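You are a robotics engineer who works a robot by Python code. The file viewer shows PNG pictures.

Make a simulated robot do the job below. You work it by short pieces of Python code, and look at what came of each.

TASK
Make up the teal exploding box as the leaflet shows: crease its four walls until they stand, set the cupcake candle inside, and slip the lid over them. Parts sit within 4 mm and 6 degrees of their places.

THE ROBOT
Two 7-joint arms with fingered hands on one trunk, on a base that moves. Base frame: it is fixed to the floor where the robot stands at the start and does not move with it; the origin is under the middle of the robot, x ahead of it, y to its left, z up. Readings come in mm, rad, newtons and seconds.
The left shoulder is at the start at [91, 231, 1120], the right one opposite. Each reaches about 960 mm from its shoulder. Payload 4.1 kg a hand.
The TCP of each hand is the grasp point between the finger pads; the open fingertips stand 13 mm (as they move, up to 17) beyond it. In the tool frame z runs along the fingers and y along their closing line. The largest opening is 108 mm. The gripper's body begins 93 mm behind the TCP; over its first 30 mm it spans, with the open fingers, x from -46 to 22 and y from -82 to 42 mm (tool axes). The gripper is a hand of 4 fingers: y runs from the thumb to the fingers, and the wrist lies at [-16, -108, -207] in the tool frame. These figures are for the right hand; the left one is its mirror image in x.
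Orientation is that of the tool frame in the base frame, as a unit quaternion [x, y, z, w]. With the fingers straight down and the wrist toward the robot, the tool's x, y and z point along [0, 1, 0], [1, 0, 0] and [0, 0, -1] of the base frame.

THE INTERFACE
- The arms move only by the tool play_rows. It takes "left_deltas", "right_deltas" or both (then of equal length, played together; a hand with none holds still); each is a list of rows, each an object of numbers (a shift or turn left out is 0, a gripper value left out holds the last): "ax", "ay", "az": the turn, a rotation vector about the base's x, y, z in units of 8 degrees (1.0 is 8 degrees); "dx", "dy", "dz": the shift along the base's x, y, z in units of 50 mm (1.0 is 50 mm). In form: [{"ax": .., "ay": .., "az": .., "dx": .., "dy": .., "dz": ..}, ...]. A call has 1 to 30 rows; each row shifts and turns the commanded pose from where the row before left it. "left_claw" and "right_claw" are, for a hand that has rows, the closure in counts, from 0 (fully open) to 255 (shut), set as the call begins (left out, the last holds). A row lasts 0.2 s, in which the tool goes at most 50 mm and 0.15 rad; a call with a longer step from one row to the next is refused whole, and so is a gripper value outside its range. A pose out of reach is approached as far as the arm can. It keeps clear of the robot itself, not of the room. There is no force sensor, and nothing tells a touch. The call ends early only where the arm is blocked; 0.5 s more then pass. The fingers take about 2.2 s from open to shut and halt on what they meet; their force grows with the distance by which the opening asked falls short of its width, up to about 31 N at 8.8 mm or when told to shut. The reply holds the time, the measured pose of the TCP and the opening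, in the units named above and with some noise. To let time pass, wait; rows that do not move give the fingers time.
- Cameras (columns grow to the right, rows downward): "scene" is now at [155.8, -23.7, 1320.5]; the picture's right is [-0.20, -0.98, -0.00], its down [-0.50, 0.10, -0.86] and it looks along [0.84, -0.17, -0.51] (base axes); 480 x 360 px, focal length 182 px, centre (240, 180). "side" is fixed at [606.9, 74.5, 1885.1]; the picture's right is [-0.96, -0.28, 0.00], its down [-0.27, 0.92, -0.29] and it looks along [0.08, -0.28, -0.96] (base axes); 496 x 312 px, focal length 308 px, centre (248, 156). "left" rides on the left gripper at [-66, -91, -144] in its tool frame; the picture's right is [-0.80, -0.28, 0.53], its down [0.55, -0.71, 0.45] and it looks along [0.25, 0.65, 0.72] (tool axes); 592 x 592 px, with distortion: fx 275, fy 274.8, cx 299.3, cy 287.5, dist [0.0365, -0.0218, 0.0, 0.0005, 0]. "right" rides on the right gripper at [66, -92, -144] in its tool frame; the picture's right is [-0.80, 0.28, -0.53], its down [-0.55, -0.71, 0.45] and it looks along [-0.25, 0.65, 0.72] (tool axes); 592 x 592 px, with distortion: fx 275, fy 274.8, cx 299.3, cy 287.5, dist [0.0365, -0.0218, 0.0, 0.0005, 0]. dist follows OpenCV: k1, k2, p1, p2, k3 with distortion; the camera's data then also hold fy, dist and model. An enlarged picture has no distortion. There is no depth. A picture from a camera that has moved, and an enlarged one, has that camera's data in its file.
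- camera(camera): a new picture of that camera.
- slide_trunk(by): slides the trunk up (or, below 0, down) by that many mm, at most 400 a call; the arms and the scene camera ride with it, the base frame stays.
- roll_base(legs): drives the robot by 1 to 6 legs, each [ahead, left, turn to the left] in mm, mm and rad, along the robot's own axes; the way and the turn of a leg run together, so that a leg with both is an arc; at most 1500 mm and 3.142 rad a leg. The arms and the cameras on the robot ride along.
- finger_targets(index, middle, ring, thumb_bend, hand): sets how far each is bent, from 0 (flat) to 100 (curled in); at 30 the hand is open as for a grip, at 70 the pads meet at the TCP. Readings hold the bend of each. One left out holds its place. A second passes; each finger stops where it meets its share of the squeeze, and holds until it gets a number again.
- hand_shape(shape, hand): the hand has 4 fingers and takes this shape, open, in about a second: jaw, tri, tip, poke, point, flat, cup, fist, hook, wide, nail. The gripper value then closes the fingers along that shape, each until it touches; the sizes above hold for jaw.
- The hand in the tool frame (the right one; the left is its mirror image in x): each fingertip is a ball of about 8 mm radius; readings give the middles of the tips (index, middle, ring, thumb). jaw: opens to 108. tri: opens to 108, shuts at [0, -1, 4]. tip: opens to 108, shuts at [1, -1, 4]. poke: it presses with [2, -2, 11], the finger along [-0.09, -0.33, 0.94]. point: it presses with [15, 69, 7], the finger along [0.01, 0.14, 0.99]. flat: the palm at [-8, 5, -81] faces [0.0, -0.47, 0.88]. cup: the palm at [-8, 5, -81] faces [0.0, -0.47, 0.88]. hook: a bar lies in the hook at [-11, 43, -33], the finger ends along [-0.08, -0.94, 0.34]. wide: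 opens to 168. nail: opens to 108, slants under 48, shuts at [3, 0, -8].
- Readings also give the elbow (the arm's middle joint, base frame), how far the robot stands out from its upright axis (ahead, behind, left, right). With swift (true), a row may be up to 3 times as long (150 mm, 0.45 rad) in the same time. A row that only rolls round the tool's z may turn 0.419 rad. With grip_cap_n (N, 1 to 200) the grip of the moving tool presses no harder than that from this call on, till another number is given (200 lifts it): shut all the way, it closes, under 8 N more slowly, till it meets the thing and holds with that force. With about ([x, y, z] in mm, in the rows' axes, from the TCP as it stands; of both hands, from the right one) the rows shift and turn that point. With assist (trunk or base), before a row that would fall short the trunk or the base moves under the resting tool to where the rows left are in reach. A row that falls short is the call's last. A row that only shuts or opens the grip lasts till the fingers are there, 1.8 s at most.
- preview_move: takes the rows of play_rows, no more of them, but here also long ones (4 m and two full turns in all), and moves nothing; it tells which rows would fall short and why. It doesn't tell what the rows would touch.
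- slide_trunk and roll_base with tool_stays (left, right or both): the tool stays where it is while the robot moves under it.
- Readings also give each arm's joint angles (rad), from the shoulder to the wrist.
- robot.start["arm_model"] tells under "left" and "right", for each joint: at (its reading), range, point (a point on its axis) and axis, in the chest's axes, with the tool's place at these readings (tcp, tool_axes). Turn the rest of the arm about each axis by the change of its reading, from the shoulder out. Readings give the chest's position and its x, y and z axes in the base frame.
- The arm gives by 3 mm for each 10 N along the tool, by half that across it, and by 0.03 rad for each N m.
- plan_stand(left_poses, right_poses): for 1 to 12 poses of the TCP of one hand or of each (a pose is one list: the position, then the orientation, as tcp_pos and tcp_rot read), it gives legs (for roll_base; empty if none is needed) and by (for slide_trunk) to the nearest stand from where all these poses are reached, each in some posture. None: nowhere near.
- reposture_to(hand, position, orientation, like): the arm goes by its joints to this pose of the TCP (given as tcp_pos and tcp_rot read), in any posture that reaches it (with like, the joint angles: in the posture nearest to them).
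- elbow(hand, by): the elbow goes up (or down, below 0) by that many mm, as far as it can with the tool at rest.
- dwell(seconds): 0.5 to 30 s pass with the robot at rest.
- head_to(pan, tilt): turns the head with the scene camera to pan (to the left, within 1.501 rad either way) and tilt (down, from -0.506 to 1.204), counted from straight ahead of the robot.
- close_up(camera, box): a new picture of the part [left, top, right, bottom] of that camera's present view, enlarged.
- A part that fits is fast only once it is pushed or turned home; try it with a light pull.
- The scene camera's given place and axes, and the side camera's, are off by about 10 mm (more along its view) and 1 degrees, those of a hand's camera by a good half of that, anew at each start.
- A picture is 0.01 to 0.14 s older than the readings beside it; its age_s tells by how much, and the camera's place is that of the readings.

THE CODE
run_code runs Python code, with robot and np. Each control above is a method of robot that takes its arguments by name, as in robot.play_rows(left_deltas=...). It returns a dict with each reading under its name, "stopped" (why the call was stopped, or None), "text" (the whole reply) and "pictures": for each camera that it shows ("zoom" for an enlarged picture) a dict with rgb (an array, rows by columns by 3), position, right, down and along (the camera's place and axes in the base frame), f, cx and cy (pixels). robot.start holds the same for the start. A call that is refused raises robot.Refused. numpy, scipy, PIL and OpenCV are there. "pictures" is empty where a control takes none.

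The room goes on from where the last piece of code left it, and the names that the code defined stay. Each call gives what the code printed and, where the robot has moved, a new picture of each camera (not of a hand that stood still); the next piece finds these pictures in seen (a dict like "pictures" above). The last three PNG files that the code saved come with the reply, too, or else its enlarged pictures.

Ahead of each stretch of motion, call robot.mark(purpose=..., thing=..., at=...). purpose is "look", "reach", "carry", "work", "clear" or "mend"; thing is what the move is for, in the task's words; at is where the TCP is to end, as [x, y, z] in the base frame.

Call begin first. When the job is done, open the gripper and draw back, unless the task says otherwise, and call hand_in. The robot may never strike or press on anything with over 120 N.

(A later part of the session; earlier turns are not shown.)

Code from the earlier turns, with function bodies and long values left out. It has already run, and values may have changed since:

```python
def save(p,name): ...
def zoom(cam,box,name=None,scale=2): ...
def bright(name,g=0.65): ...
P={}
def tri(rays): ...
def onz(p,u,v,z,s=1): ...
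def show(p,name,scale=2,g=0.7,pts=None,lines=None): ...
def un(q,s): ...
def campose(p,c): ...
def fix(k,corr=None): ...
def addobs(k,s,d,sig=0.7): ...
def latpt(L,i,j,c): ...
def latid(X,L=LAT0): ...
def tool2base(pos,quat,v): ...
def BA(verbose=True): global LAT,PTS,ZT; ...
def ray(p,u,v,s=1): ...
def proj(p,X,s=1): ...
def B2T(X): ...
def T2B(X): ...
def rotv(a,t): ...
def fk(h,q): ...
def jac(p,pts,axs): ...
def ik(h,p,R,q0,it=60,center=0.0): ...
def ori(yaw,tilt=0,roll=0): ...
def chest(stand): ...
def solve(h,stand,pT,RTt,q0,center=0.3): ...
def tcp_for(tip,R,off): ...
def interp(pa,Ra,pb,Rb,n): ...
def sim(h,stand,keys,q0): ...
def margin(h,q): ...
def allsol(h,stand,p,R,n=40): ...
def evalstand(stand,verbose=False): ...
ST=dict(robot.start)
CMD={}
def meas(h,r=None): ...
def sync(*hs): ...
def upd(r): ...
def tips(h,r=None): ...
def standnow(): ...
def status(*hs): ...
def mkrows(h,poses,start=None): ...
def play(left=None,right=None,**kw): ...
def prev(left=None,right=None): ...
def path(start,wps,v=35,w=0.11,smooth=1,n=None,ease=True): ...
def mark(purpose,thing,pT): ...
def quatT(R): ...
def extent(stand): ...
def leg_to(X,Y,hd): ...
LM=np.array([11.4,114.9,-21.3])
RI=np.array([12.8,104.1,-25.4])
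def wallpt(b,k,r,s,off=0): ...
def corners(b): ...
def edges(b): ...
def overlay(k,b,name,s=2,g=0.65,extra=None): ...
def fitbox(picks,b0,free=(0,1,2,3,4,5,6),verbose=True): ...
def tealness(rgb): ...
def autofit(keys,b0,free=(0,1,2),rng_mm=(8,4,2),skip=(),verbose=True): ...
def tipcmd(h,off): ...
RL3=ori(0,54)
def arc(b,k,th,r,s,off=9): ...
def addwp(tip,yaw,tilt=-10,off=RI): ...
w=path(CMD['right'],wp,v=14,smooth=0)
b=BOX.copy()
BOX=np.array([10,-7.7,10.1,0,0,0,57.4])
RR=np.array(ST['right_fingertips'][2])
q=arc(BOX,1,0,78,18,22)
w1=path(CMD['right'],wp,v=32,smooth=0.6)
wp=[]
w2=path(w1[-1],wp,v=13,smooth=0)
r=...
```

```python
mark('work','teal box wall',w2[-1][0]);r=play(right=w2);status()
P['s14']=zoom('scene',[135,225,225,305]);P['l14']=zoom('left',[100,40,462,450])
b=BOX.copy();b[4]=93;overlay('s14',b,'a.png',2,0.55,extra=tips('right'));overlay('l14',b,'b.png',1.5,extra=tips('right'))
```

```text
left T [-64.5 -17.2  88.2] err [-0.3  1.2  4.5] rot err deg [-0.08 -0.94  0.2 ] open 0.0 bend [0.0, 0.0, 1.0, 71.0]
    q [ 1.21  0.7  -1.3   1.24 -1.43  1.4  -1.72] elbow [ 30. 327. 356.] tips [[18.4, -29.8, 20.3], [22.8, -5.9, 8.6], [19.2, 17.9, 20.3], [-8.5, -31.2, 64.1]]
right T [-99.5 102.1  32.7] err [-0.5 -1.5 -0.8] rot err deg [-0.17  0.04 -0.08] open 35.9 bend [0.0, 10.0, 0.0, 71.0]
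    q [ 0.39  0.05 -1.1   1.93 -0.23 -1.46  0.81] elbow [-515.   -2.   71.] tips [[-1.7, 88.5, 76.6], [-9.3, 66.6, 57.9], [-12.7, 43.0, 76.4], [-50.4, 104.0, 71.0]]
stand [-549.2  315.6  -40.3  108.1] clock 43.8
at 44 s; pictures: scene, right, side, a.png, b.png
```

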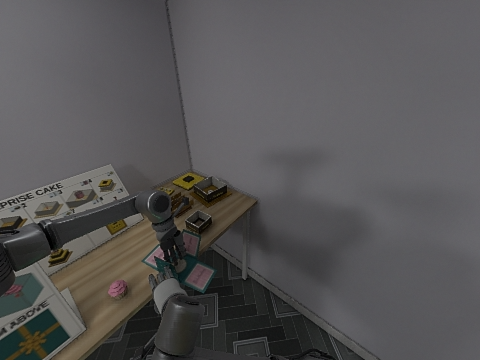

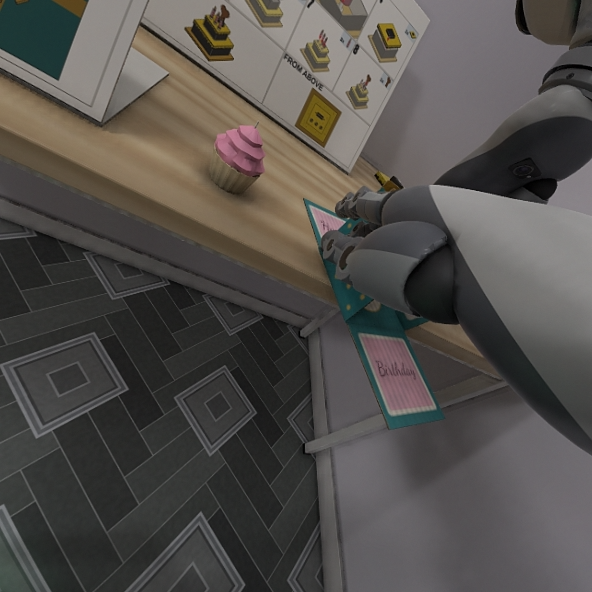

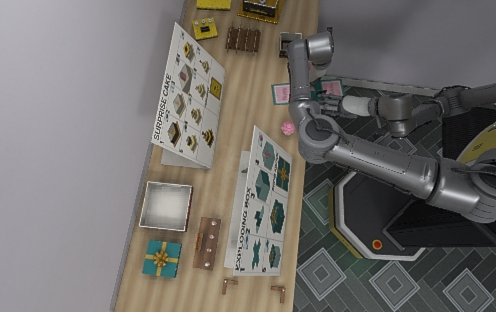

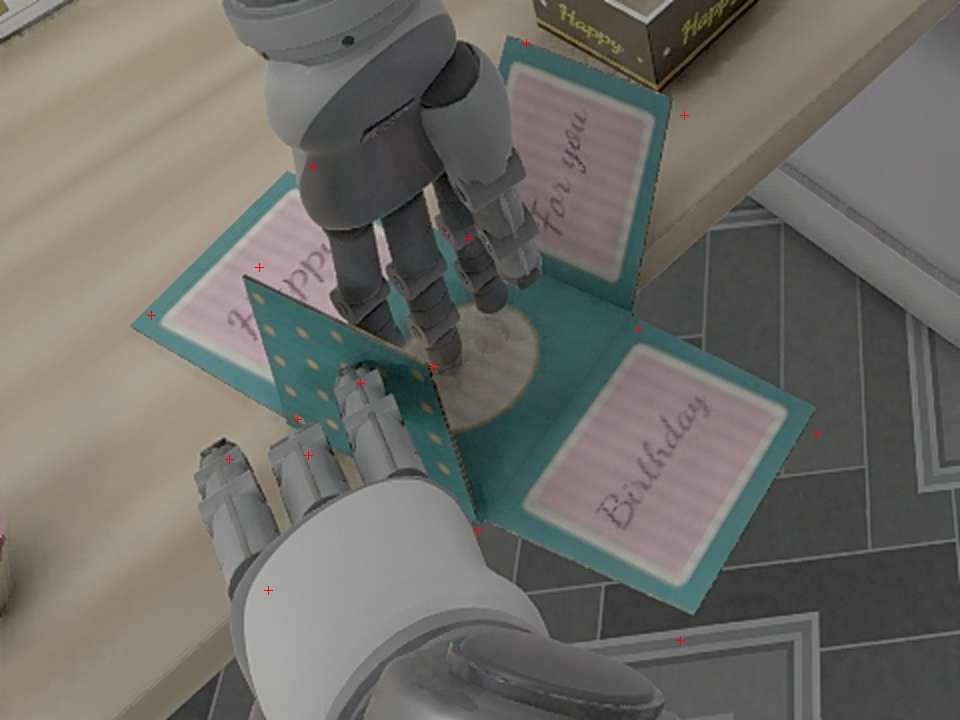

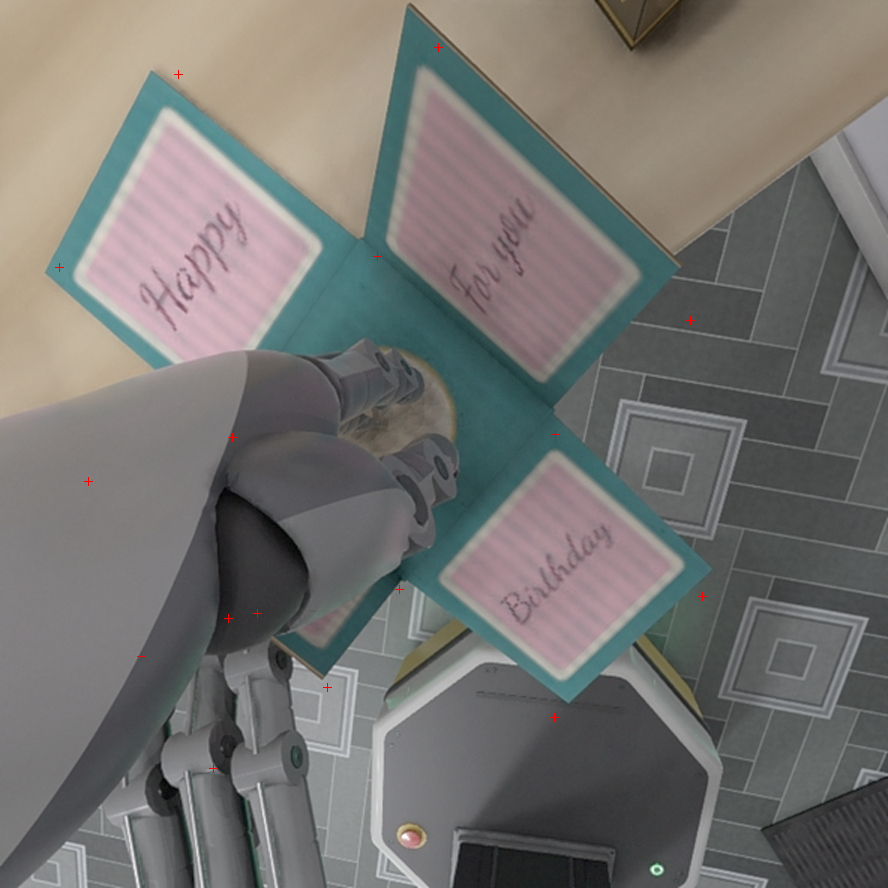

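```python
BOX=autofit(['l14'],[16,-6,13,0,92,0,57],free=(0,1,2,6),skip=[('l14',e) for e in (3,4,5)])
print(fitbox([('s14',2,{'M-':(244,277),'M+':(432,366)}),('l14',1.5,{'M+':(323,678)})],BOX,free=(4,)))
wp=[]
for th,s,yaw in ((78,15,-14),(62,15,-13),(46,17,-12)):
    addwp(arc(BOX,1,th,77,s,9),yaw,off=RR)
w0=path(CMD['right'],wp,v=16,smooth=0)
wp=[]
addwp([-95,95,30],-8,off=RR);addwp(wallpt(BOX,2,80,-70)+[0,0,1],0,off=RR)
w1=path(w0[-1],wp,v=28,smooth=0.6)
mark('reach','teal box',w1[-1][0]);r=play(right=w0+w1);status()
P['s15']=zoom('scene',[125,225,225,305]);P['l15']=zoom('left',[100,40,462,450])
b=BOX.copy();b[4]=57
BOX=autofit(['l15','s15'],b,free=(0,1,2,4,6))
overlay('s15',BOX,'a.png',2,0.55,extra=tips('right'));overlay('l15',BOX,'b.png',1.5,extra=tips('right'))
```

```text
auto [15.9 -9.1 13.4  0.  92.   0.  56.2] n 119
    l14 {'H-': (14, 0.1), 'Ho': (14, -0.8), 'H+': (9, 0.0), 'B-': (14, -0.2), 'Bo': (12, -2.2), 'B+': (14, -0.2), 'F-': (14, 0.0), 'Fo': (14, 0.0), 'F+': (14, 0.4)}
box [15.9 -9.1 13.4  0.  90.2  0.  56.2] res mm [-0.1 -1.3 -1.8 -1.3 -0.7  0.5]
[15.92 -9.13 13.37  0.   90.21  0.   56.25]
left T [-64.8 -17.5  88.2] err [-0.5  0.9  4.5] rot err deg [ 0.03 -0.98  0.25] open 0.0 bend [0.0, 1.0, 1.0, 71.0]
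    q [ 1.21  0.7  -1.3   1.23 -1.43  1.4  -1.72] elbow [ 30. 327. 356.] tips [[18.2, -29.9, 20.3], [17.4, -4.9, 10.1], [18.9, 17.8, 20.4], [-8.8, -31.3, 64.1]]
right T [-225.5   62.6  -43.3] err [-2.2 -2.5 -0.4] rot err deg [-0.34 -0.14 -0.36] open 35.9 bend [0.0, 10.0, 0.0, 71.0]
    q [ 0.24  0.49 -1.2   2.15 -0.15 -1.1   0.75] elbow [-671.  -97.   83.] tips [[-127.6, 74.4, 0.8], [-129.3, 51.3, -17.9], [-125.5, 27.1, 1.4], [-178.6, 77.0, -4.9]]
stand [-549.2  315.6  -40.3  108.1] clock 47.3
auto [12.1 -8.8 13.4  0.  54.3  0.  56. ] n 280
    l15 {'H-': (14, -0.2), 'Ho': (14, -0.9), 'H+': (8, 0.2), 'Mo': (5, 0.0), 'M+': (14, 0.1), 'B-': (14, -0.2), 'Bo': (11, -2.2), 'B+': (14, -0.6), 'F-': (14, -0.0), 'Fo': (14, -0.1), 'F+': (14, 0.3)}
    s15 {'H-': (1, 1.7), 'Ho': (14, -1.0), 'H+': (14, -1.4), 'M-': (14, 1.3), 'Mo': (14, 0.2), 'M+': (14, -0.4), 'B-': (14, -0.9), 'Bo': (14, -2.1), 'B+': (14, -0.2), 'F-': (14, 0.4), 'Fo': (14, 0.8), 'F+': (3, -0.2)}
at 47 s; pictures: scene, right, side, a.png, b.png
```

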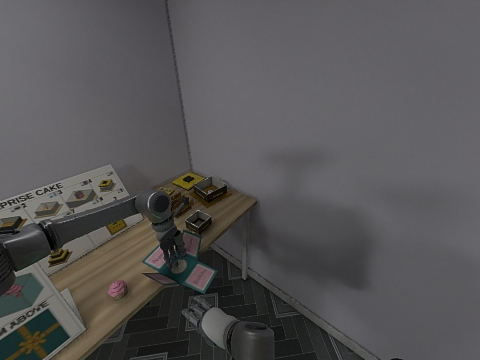

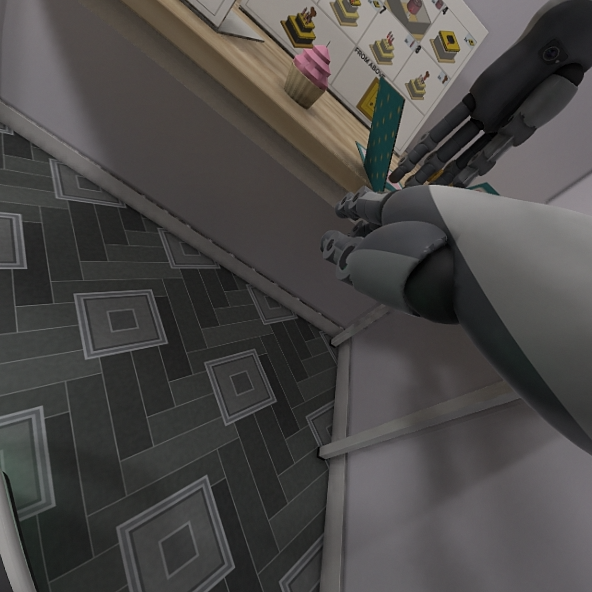

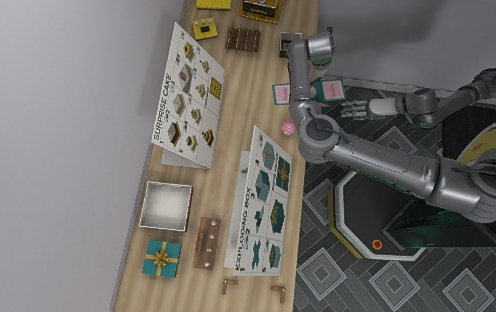

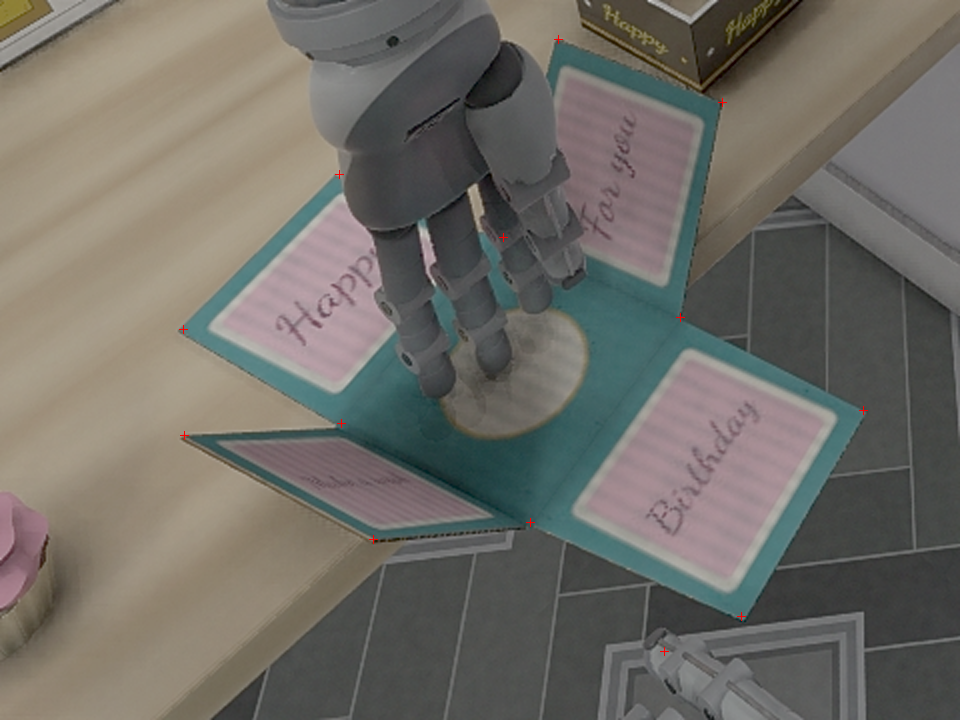

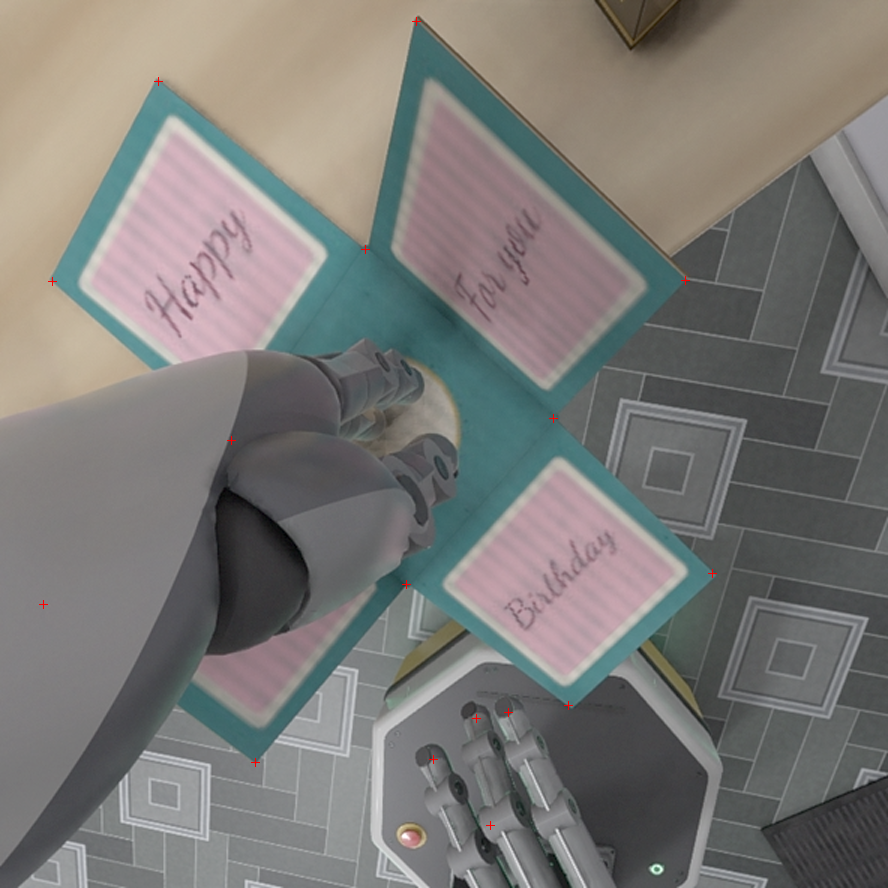

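```python
piv0=np.array([17.4,-4.9]);a0=np.radians(BOX[2])
def R2(a): return np.array([[np.cos(a),-np.sin(a)],[np.sin(a),np.cos(a)]])
rel=R2(-a0)@(piv0-BOX[:2])
tL=tipcmd('left',LM);wl=[];wp=[]
yaws=np.array([13.4,17,23,30,37,44,51,58,65,72,78,83,86,88])
for y in yaws:
    f=(y-13.4)/(88-13.4);sh=np.array([0,10*f]);c=piv0+sh+[3*f,0]-R2(np.radians(y))@rel
    b=BOX.copy();b[:2]=c;b[2]=y
    addwp(wallpt(b,2,78,-(45.5+8.5+1.5*f))+[0,0,-0.7],14*f,off=RR)
    wl.append((tcp_for(tL+[0,sh[1],0],RL3,LM),RL3))
wr=list(wp);print([(x[0]+x[1]@RR).round().tolist() for x in wr],b)
r=prev(left=wl,right=wr)
mark('work','teal box',wr[-1][0]);r=play(left=wl,right=wr);status()
P['s16']=zoom('scene',[125,215,235,305]);P['l16']=zoom('left',[100,20,512,450])
BOX=autofit(['l16','s16'],b,free=(0,1,2,4,6),rng_mm=(12,5,2))
overlay('s16',BOX,'a.png',2,0.55,extra=tips('right'));overlay('l16',BOX,'b.png',1.5,extra=tips('right'))
```

```text
[[-122.0, 14.0, -0.0], [-123.0, 6.0, -0.0], [-123.0, -8.0, -0.0], [-121.0, -24.0, -0.0], [-117.0, -40.0, -0.0], [-111.0, -56.0, -0.0], [-103.0, -71.0, -0.0], [-93.0, -84.0, -0.0], [-82.0, -97.0, -0.0], [-69.0, -108.0, -0.0], [-57.0, -116.0, -0.0], [-46.0, -121.0, -0.0], [-39.0, -124.0, -0.0], [-35.0, -126.0, -0.0]] [22.79 -1.01 88.    0.   54.3   0.   56.02]
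every row is in reach
left T [-63.2  -8.2  86.7] err [1.  0.2 3. ] rot err deg [-0.06 -0.65  0.03] open 0.0 bend [0.0, 0.0, 1.0, 71.0]
    q [ 1.2   0.72 -1.3   1.26 -1.43  1.39 -1.72] elbow [ 37. 338. 356.] tips [[19.3, -21.0, 18.4], [17.7, 4.2, 7.6], [20.2, 26.7, 18.4], [-7.4, -22.3, 62.3]]
right T [-142.9 -116.8  -46.2] err [-2.7 -1.4 -1.6] rot err deg [ 0.01 -0.25 -0.29] open 35.8 bend [0.0, 9.0, 0.0, 71.0]
    q [ 0.67  0.76 -1.21  1.83  0.57 -0.58  0.43] elbow [-609. -237.  207.] tips [[-50.9, -80.3, -2.2], [-46.7, -104.1, -19.3], [-38.7, -127.3, -1.6], [-101.0, -91.6, -7.7]]
stand [-549.2  315.6  -40.3  110. ] clock 51.3
auto [27.7 -5.5 73.1  0.  54.2  0.  57.7] n 83
    l16 {'Mo': (9, -1.5), 'M+': (11, -0.4), 'Fo': (6, -0.0)}
    s16 {'H-': (4, -0.6), 'Ho': (9, -0.7), 'H+': (2, 0.4), 'M-': (14, 0.1), 'Mo': (13, -0.3), 'B-': (5, 0.6), 'B+': (10, -1.0)}
at 51 s; pictures: scene, right, left, side, a.png, b.png
```

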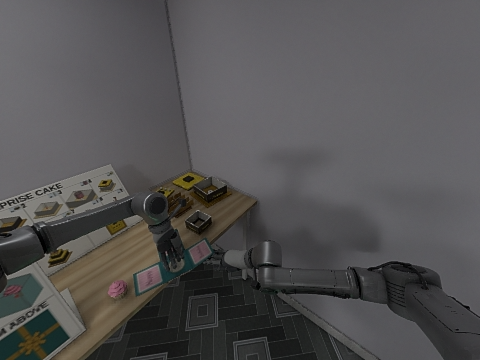

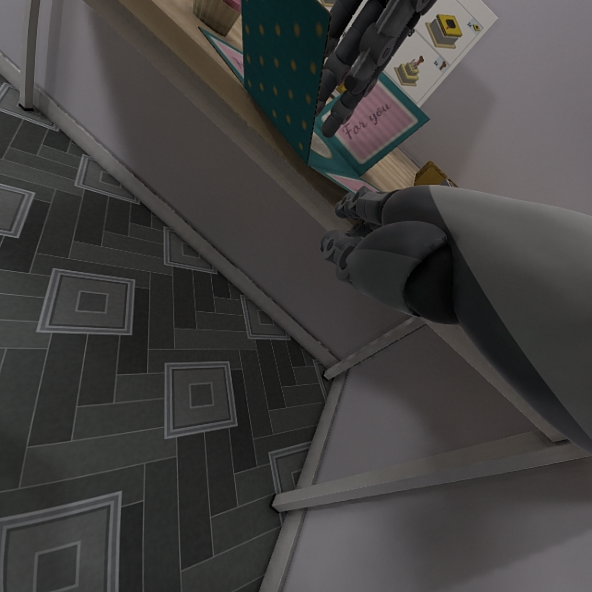

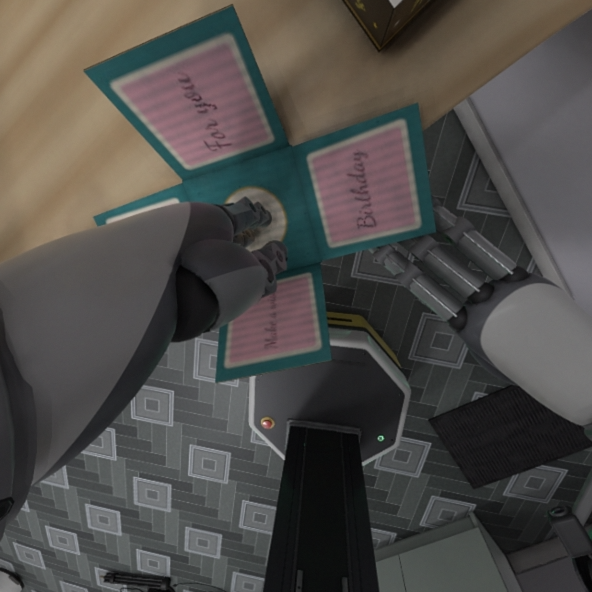

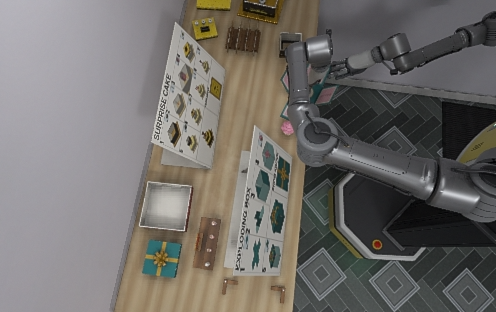

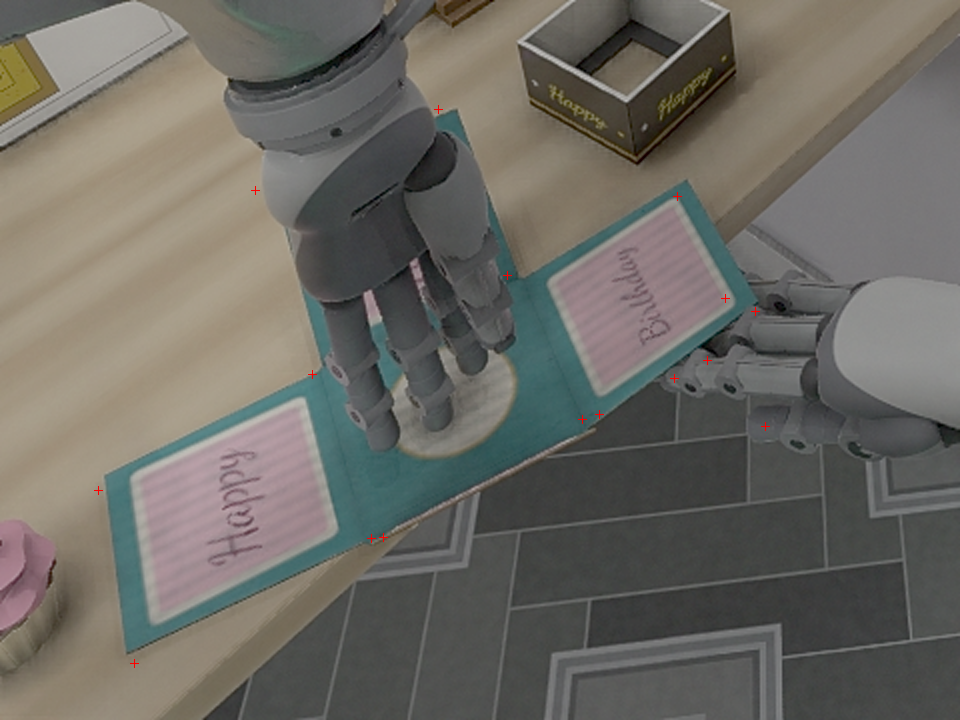

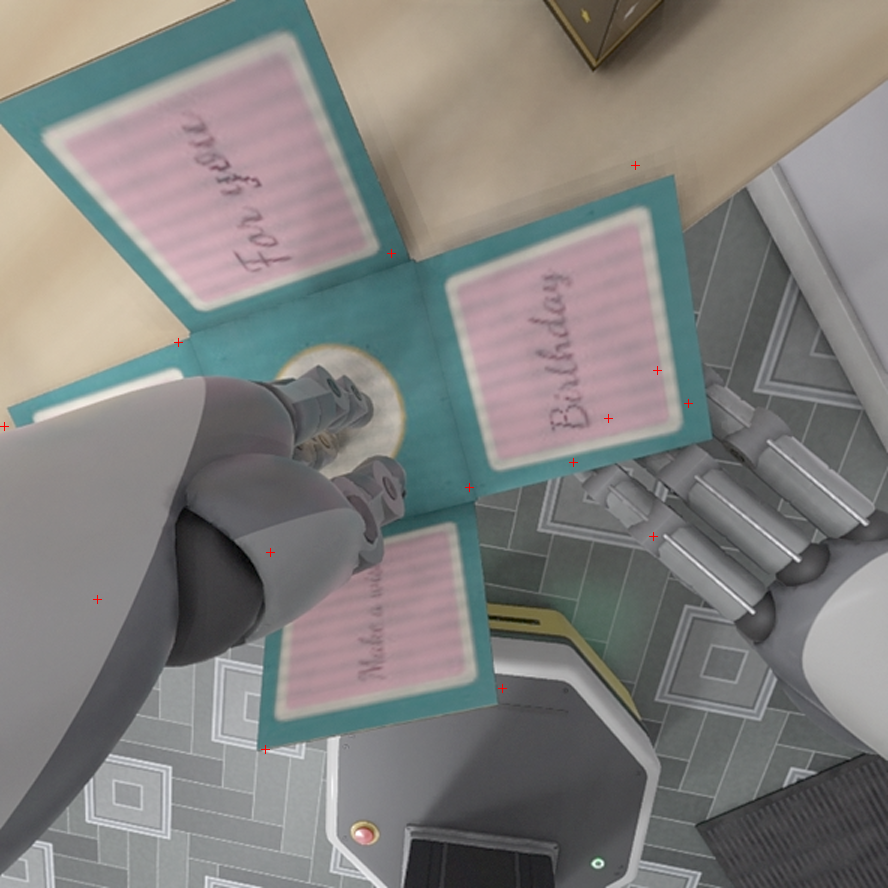

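```python
b=fitbox([('s16',2,{'H+':(128,653),'H-':(105,476),'HM':(372,541),'B+':(687,181),'B-':(757,298),'BF':(521,277),'F-':(455,110)}),('l16',1.5,{'B+':(673,176),'B-':(712,438),'BF':(414,262),'MB':(474,499),'FH':(190,336),'M+':(497,703),'M-':(257,751),'H-':(8,408)})],[22,-8,69,0,54,8,56],free=(0,1,2,4,5,6))
BOX=autofit(['l16','s16'],b,free=(0,1,2,4,5,6),rng_mm=(4,2))
print({k:v.round(1) for k,v in corners(BOX).items()})
```

```text
box [23.9 -7.3 69.8  0.  54.8 13.8 54.9] res mm [ 2.1 -0.7  2.2 -0.6 -0.1 -1.1 -0.6 -1.   0.1  1.3  0.4  0.5  0.8 -1.  -1.8 -0.2 -1.6 -0.1 -1.7  0.6 -0.5  0.1 -0.1  0.7 -0.1  0.1 -0.  -0.1  0.3  1.3]
auto [23.7 -8.1 69.5  0.  55.6 14.3 55.7] n 244
    l16 {'H-': (14, -0.3), 'Ho': (1, -0.9), 'M-': (7, 0.4), 'Mo': (14, -0.2), 'M+': (14, 0.0), 'B-': (14, -0.1), 'Bo': (14, -1.0), 'B+': (14, -0.1), 'F-': (14, 0.1), 'Fo': (11, 0.1), 'F+': (14, 0.4)}
    s16 {'H-': (14, 0.1), 'Ho': (14, -3.6), 'H+': (14, -0.1), 'M+': (14, 0.3), 'B-': (14, -0.6), 'Bo': (14, 0.8), 'B+': (14, 0.1), 'F-': (8, 2.4), 'Fo': (2, 0.3), 'F+': (5, -1.7)}
{'H+': array([ 32.3, 142.4,   0.2]), 'H-': array([116. , 111.1,   0.2]), 'HM': array([-4.9, 55.2,  0.2]), 'M+': array([-88.3, -13.9,  78.4]), 'M-': array([-56.9,  69.8,  78.4]), 'MB': array([-39.6, -36.7,   0.2]), 'B+': array([  16.1, -155.9,   23.6]), 'B-': array([ -67.6, -124.5,   23.6]), 'BF': array([ 52.3, -71.3,   0.2]), 'F+': array([135.5,  -2.2,  78.5]), 'F-': array([104.1, -85.9,  78.5]), 'FH': array([86.9, 20.6,  0.2])}
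at 51 s; pictures: none, as the robot has not moved
```

```python
wp=[]
t=tips('right')[0]
addwp(t+[-2,-8,-14],10);addwp(arc(BOX,2,0,77,-20,19),3)
for th,s,yaw in ((0,-20,2),(12,-20,2),(24,-18,2),(36,-13,2),(48,-10,2),(60,-10,2),(72,-10,2),(84,-10,2),(95,-10,2)):
    addwp(arc(BOX,2,th,77,s,9),yaw)
w=path(CMD['right'],wp,v=14,smooth=0)
MI=np.array(ST['right_fingertips'][1])
print([(x[0]+x[1]@RR).round().tolist() for x in w[:9]],[(x[0]+x[1]@MI).round().tolist() for x in w[:10]])
r=prev(right=w)
mark('work','teal box wall',w[-1][0]);r=play(right=w);status()
P['s17']=zoom('scene',[125,215,235,305]);P['l17']=zoom('left',[100,20,512,450])
b=BOX.copy();b[5]=93
BOX=autofit(['l17'],b,free=(0,1,2,4,6),rng_mm=(10,4,2),skip=[('l17',e) for e in (6,7,8)])
overlay('s17',BOX,'a.png',2,0.55,extra=tips('right'));overlay('l17',BOX,'b.png',1.5,extra=tips('right'))
```

```text
[[-37.0, -130.0, -7.0], [-39.0, -142.0, -16.0], [-34.0, -161.0, -17.0], [-33.0, -168.0, -10.0], [-34.0, -168.0, 3.0], [-32.0, -167.0, 16.0], [-29.0, -165.0, 29.0], [-23.0, -161.0, 40.0], [-18.0, -155.0, 51.0]] [[-46.0, -106.0, -24.0], [-46.0, -117.0, -33.0], [-39.0, -136.0, -35.0], [-38.0, -143.0, -27.0], [-38.0, -143.0, -14.0], [-36.0, -142.0, -1.0], [-33.0, -139.0, 11.0], [-27.0, -136.0, 22.0], [-22.0, -130.0, 33.0], [-19.0, -121.0, 42.0]]
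every row is in reach
left T [-64.8  -7.3  88.1] err [-0.5  1.1  4.4] rot err deg [-0.1  -0.83  0.32] open 0.0 bend [0.0, 0.0, 1.0, 71.0]
    q [ 1.2   0.72 -1.3   1.27 -1.43  1.39 -1.72] elbow [ 37. 338. 356.] tips [[18.0, -19.7, 20.0], [20.9, 5.3, 8.9], [18.7, 28.0, 20.0], [-8.9, -21.1, 63.9]]
right T [-99.7 -71.   34.1] err [-0.8 -2.  -0.5] rot err deg [-0.13 -0.26 -0.13] open 35.7 bend [0.0, 10.0, 0.0, 71.0]
    q [ 0.68  0.61 -1.09  1.97  0.37 -0.98  0.71] elbow [-564. -207.  184.] tips [[-2.3, -55.5, 78.1], [-3.3, -77.7, 60.6], [0.1, -102.6, 78.8], [-53.5, -54.9, 72.6]]
stand [-549.2  315.6  -40.3  109.9] clock 54.8
auto [26.2 -7.6 70.5  0.  54.8 93.  55.8] n 84
    l17 {'H-': (14, 0.0), 'Ho': (1, -1.1), 'M-': (7, 0.2), 'Mo': (14, 0.1), 'M+': (14, 0.1), 'F-': (13, 0.2), 'Fo': (8, 0.1), 'F+': (13, 0.3)}
at 55 s; pictures: scene, right, side, a.png, b.png
```

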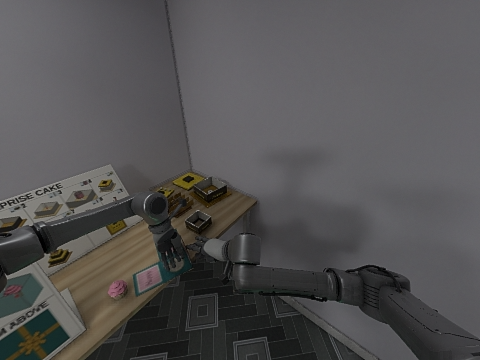

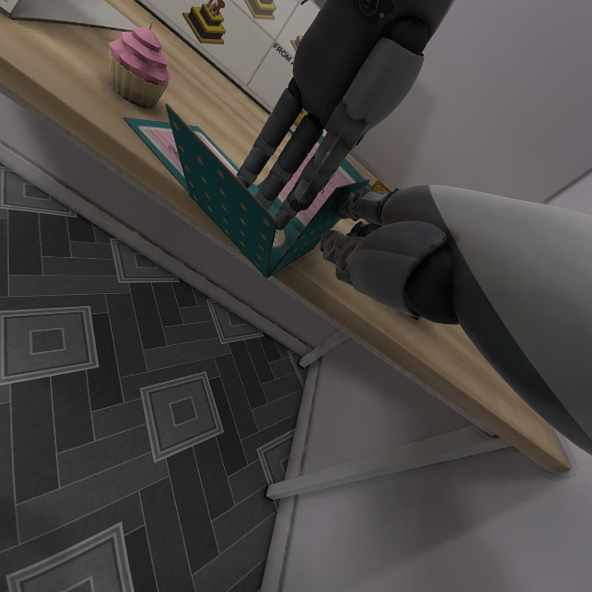

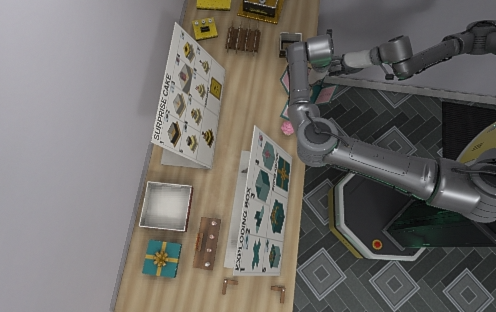

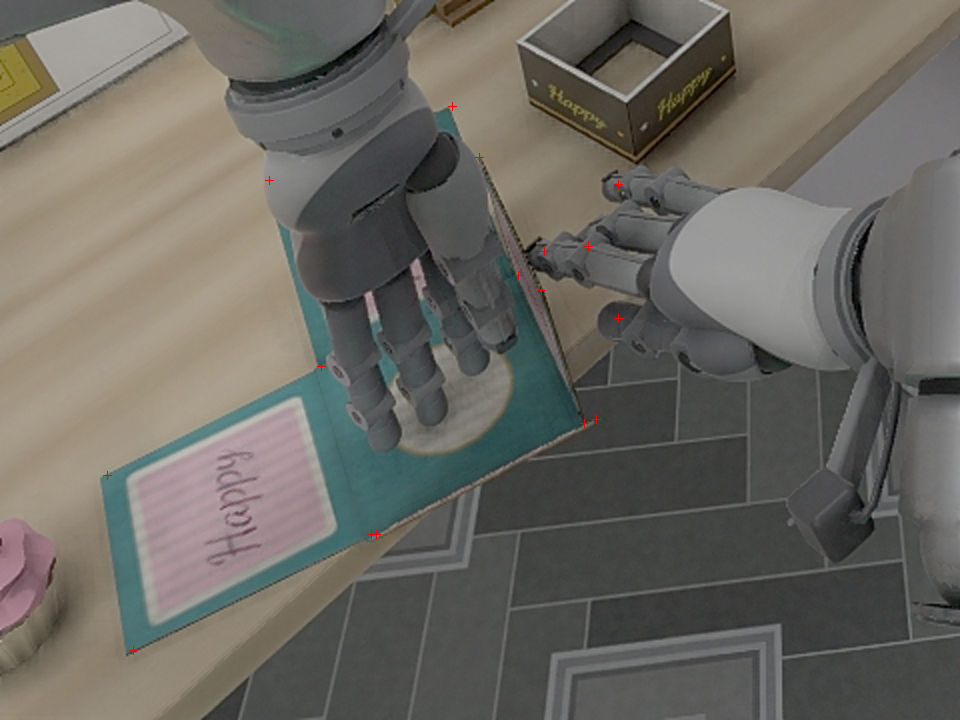

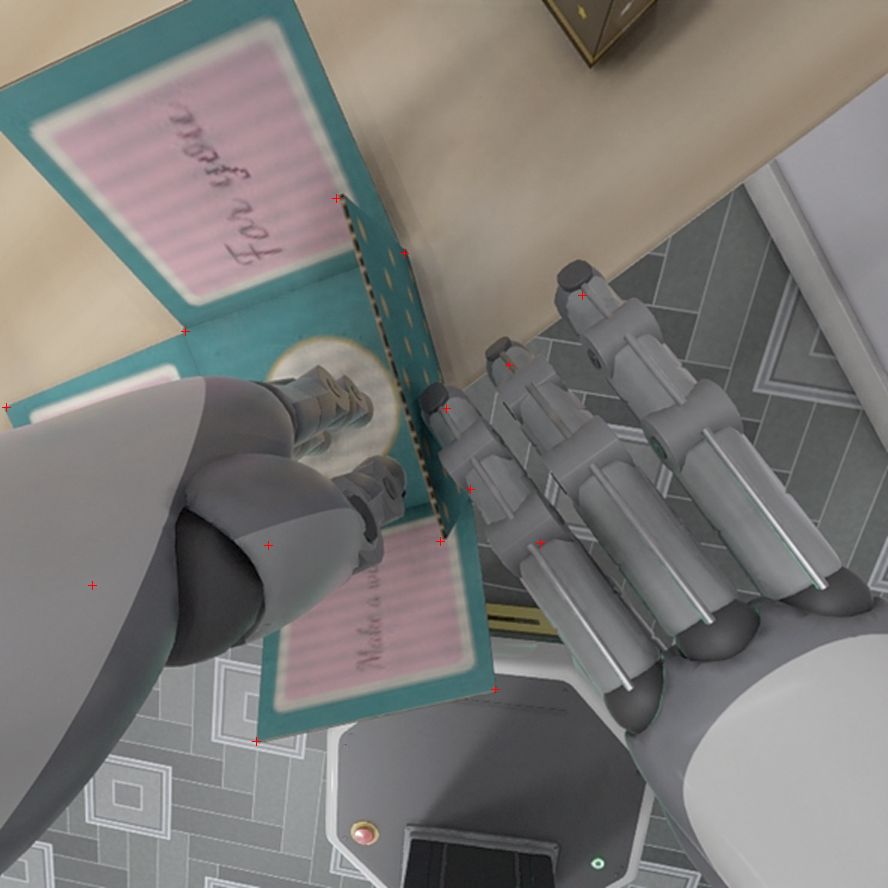

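```python
BOX[5]=56
wp=[]
for th,s,yaw in ((78,-10,2),(62,-12,2),(46,-16,2)):
    addwp(arc(BOX,2,th,77,s,9),yaw)
w0=path(CMD['right'],wp,v=16,smooth=0)
def pushpt(b,gap): return wallpt(b,1,62,-46.2)+np.array([15*0.95,9.5+gap,-4.6])
wp=[]
addwp([-118,-95,46],2);addwp([-125,45,46],-5,off=RR);addwp([-85,95,46],-6,off=RR);addwp(pushpt(BOX,10),-6,off=RR)
w1=path(w0[-1],wp,v=32,smooth=0.5)
piv0=np.array([19.5,5.0]);rel=R2(-np.radians(BOX[2]))@(piv0-BOX[:2]);wp=[]
for y in (70.5,76,83,90,96,101,103):
    b=BOX.copy();b[:2]=piv0-R2(np.radians(y))@rel;b[2]=y
    addwp(pushpt(b,0),-6,off=RR)
w2=list(wp);print([(x[0]+x[1]@RR).round().tolist() for x in w1+w2],b)
r=prev(right=w0+w1+w2)
mark('reach','teal box',w1[-1][0]);r=play(right=w0+w1)
if not r['stopped']:
    mark('work','teal box',w2[-1][0]);r=play(right=w2)
status()
P['s18']=zoom('scene',[125,215,235,305]);P['l18']=zoom('left',[60,0,512,450])
BOX=autofit(['l18','s18'],b,free=(0,1,2,4,5,6),rng_mm=(12,5,2))
overlay('s18',BOX,'a.png',2,0.55,extra=tips('right'));overlay('l18',BOX,'b.png',1.5,extra=tips('right'))
```

```text
[[-34.0, -152.0, 50.0], [-63.0, -149.0, 49.0], [-92.0, -146.0, 48.0], [-111.0, -134.0, 47.0], [-114.0, -108.0, 47.0], [-116.0, -81.0, 47.0], [-117.0, -54.0, 47.0], [-119.0, -26.0, 46.0], [-120.0, 1.0, 46.0], [-122.0, 28.0, 46.0], [-115.0, 53.0, 46.0], [-98.0, 76.0, 46.0], [-78.0, 91.0, 46.0], [-50.0, 89.0, 46.0], [-30.0, 85.0, 46.0], [-22.0, 84.0, 46.0], [-22.0, 74.0, 46.0], [-27.0, 68.0, 46.0], [-33.0, 60.0, 46.0], [-38.0, 51.0, 46.0], [-42.0, 43.0, 46.0], [-44.0, 36.0, 46.0], [-45.0, 33.0, 46.0]] [ 31.93  -2.04 103.     0.    54.83  56.    55.83]
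every row is in reach
left T [-63.8  -8.3  87.8] err [0.5 0.1 4.1] rot err deg [-0.32 -0.74  0.06] open 0.0 bend [0.0, 0.0, 1.0, 71.0]
    q [ 1.2   0.72 -1.3   1.27 -1.43  1.39 -1.72] elbow [ 37. 338. 356.] tips [[18.9, -21.4, 19.6], [21.4, 3.2, 7.7], [19.8, 26.3, 19.5], [-7.9, -22.5, 63.5]]
right T [-141.4   77.9    3.2] err [-1.4 -1.7  1. ] rot err deg [-0.17  0.04  0.2 ] open 35.6 bend [0.0, 10.0, 0.0, 71.0]
    q [ 0.42  0.3  -1.19  2.05 -0.1  -1.3   0.84] elbow [-567.  -80.   85.] tips [[-42.6, 80.3, 46.7], [-46.6, 58.4, 29.2], [-45.7, 34.4, 46.7], [-93.3, 87.7, 41.5]]
stand [-549.2  315.6  -40.3  109.2] clock 62.2
auto [31.3 -9.1 94.4  0.  58.3 56.3 56.2] n 211
    l18 {'M-': (6, 3.4), 'M+': (14, -1.2), 'B-': (14, -0.1), 'Bo': (14, -0.3), 'B+': (14, 0.5), 'F-': (14, 0.1), 'Fo': (11, 0.3), 'F+': (13, 0.5)}
    s18 {'H-': (14, -0.1), 'Ho': (14, -3.1), 'H+': (11, 0.2), 'M-': (5, -0.1), 'Mo': (11, 0.1), 'B-': (14, 0.9), 'Bo': (14, 0.7), 'B+': (8, -1.1), 'Fo': (6, -0.2), 'F+': (14, -1.6)}
at 62 s; pictures: scene, right, side, a.png, b.png
```

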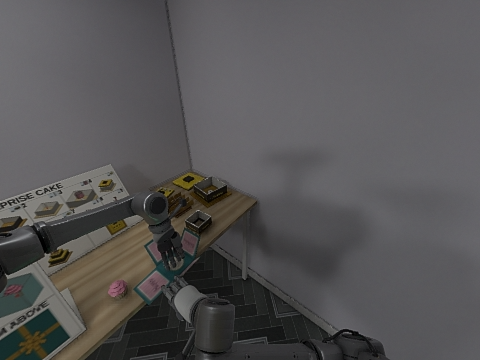

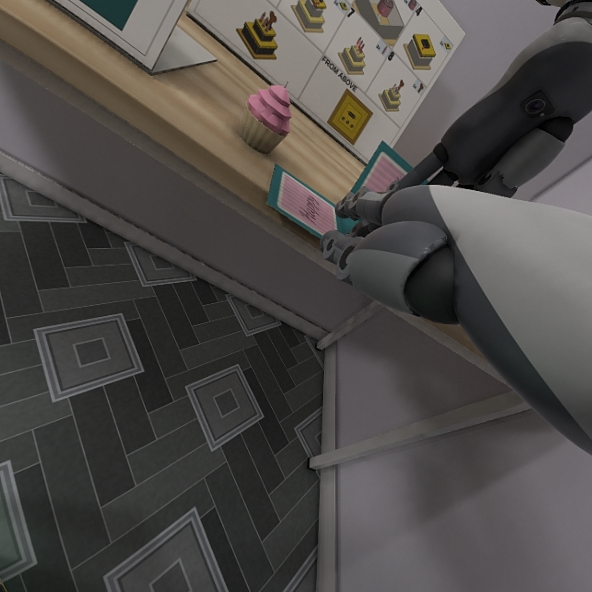

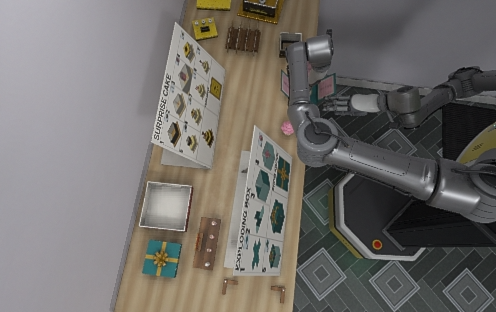

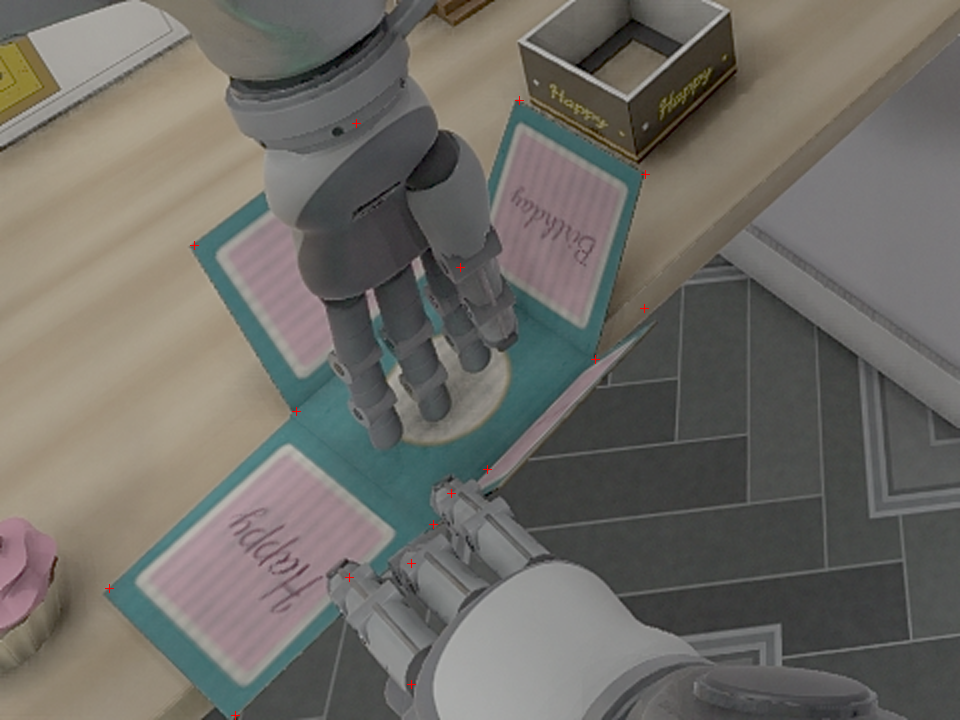

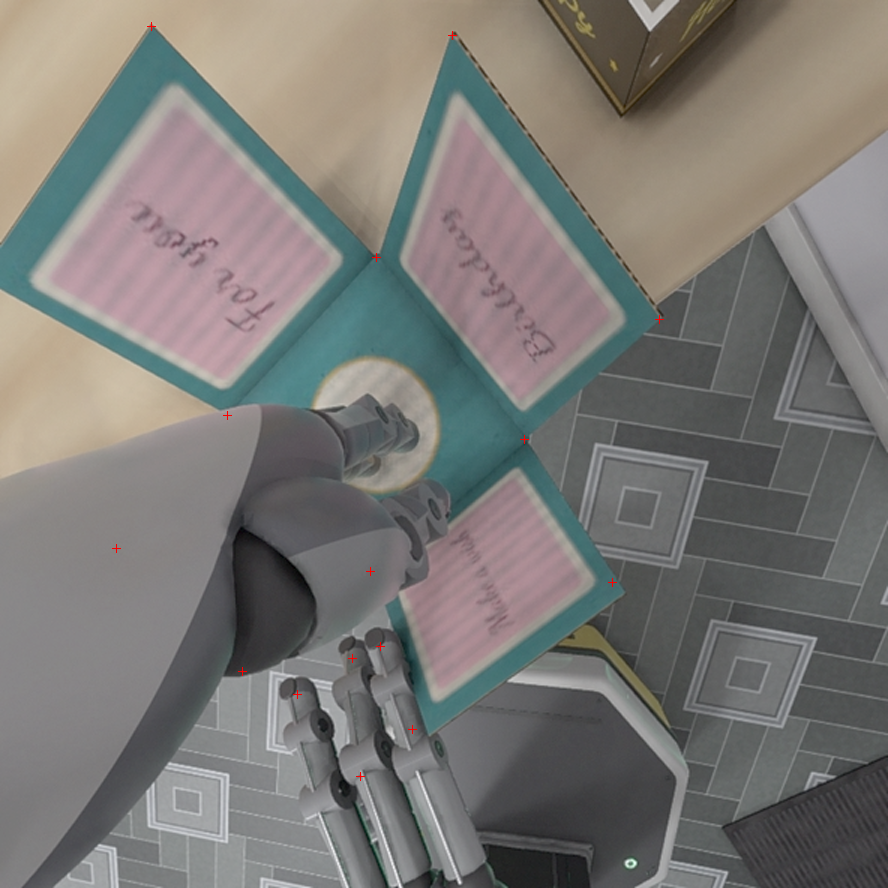

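```python
BOX[4]=55
t=tips('right')[2];wp=[]
q=arc(BOX,0,0,77,35,21)
addwp(t+[-4,22,0],-5,off=RR);addwp([-52,95,25],-2,off=RR);addwp([-50,q[1],-21],0,off=RR);addwp([-14,q[1],-21],0,off=RR)
w1=path(CMD['right'],wp,v=22,smooth=0.4)
wp=[]
for th in (0,12,24,36):
    q=arc(BOX,0,th,77,35,10);addwp([-13.5,q[1],q[2]],0,off=RR)
for th,s,yaw in ((48,24,-4),(60,16,-8),(72,12,-12),(84,10,-15),(96,10,-16)):
    addwp(arc(BOX,0,th,77,s,9),yaw,off=RR)
w2=path(w1[-1],wp,v=12,smooth=0)
r=prev(right=w1+w2)
mark('reach','teal box wall',w1[-1][0]);r=play(right=w1);status('right')
t=tips('right')
if t[2][0]<-10.5 and t[2][0]>-17 and not r['stopped']:
    mark('work','teal box wall',w2[-1][0]);r=play(right=w2);status()
P['s19']=zoom('scene',[125,215,235,305]);P['l19']=zoom('left',[60,0,512,450])
b=BOX.copy();b[3]=93
BOX=autofit(['l19'],b,free=(0,1,2,4,5,6),rng_mm=(10,4,2),skip=[('l19',e) for e in (0,1,2)])
overlay('s19',BOX,'a.png',2,0.55,extra=tips('right'));overlay('l19',BOX,'b.png',1.5,extra=tips('right'))
```

```text
every row is in reach
right T [-113.1  149.3  -65.8] err [-1.7 -0.8 -0.7] rot err deg [-0.16  0.01 -0.34] open 35.6 bend [0.0, 10.0, 0.0, 71.0]
    q [ 0.4   0.17 -1.29  1.78 -0.17 -1.11  0.86] elbow [-542.  -35.   72.] tips [[-15.0, 161.0, -22.3], [-16.9, 138.9, -39.8], [-13.6, 113.9, -21.3], [-66.1, 163.6, -27.5]]
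stand [-549.2  315.6  -40.3  108.7] clock 64.5
left T [-64.3  -6.9  87.4] err [0.  1.5 3.7] rot err deg [-0.   -0.4  -0.08] open 0.0 bend [0.0, 0.0, 0.0, 71.0]
    q [ 1.2   0.72 -1.3   1.26 -1.42  1.4  -1.73] elbow [ 33. 336. 357.] tips [[17.9, -19.9, 18.7], [34.5, 3.6, 9.5], [20.9, 27.7, 18.0], [-8.6, -21.1, 62.7]]
right T [-67.2 101.7  33.3] err [-1.2 -0.6 -0.3] rot err deg [-0.34  0.17  0.34] open 35.6 bend [0.0, 10.0, 0.0, 71.0]
    q [ 0.52  0.07 -1.13  1.84 -0.15 -1.45  0.93] elbow [-482.  -27.   91.] tips [[30.6, 87.2, 76.7], [22.8, 66.3, 59.3], [19.1, 43.5, 75.4], [-18.1, 103.2, 71.5]]
stand [-549.2  315.6  -40.3  109.5] clock 67.8
auto [32.2 -9.1 91.5 93.  53.8 56.3 55.7] n 118
    l19 {'M-': (10, 0.2), 'Mo': (14, 0.1), 'M+': (14, 0.1), 'B-': (14, 0.2), 'Bo': (14, 0.0), 'B+': (14, 0.3), 'F-': (14, 0.3), 'Fo': (11, 0.1), 'F+': (13, 0.5)}
at 68 s; pictures: scene, right, side, a.png, b.png
```

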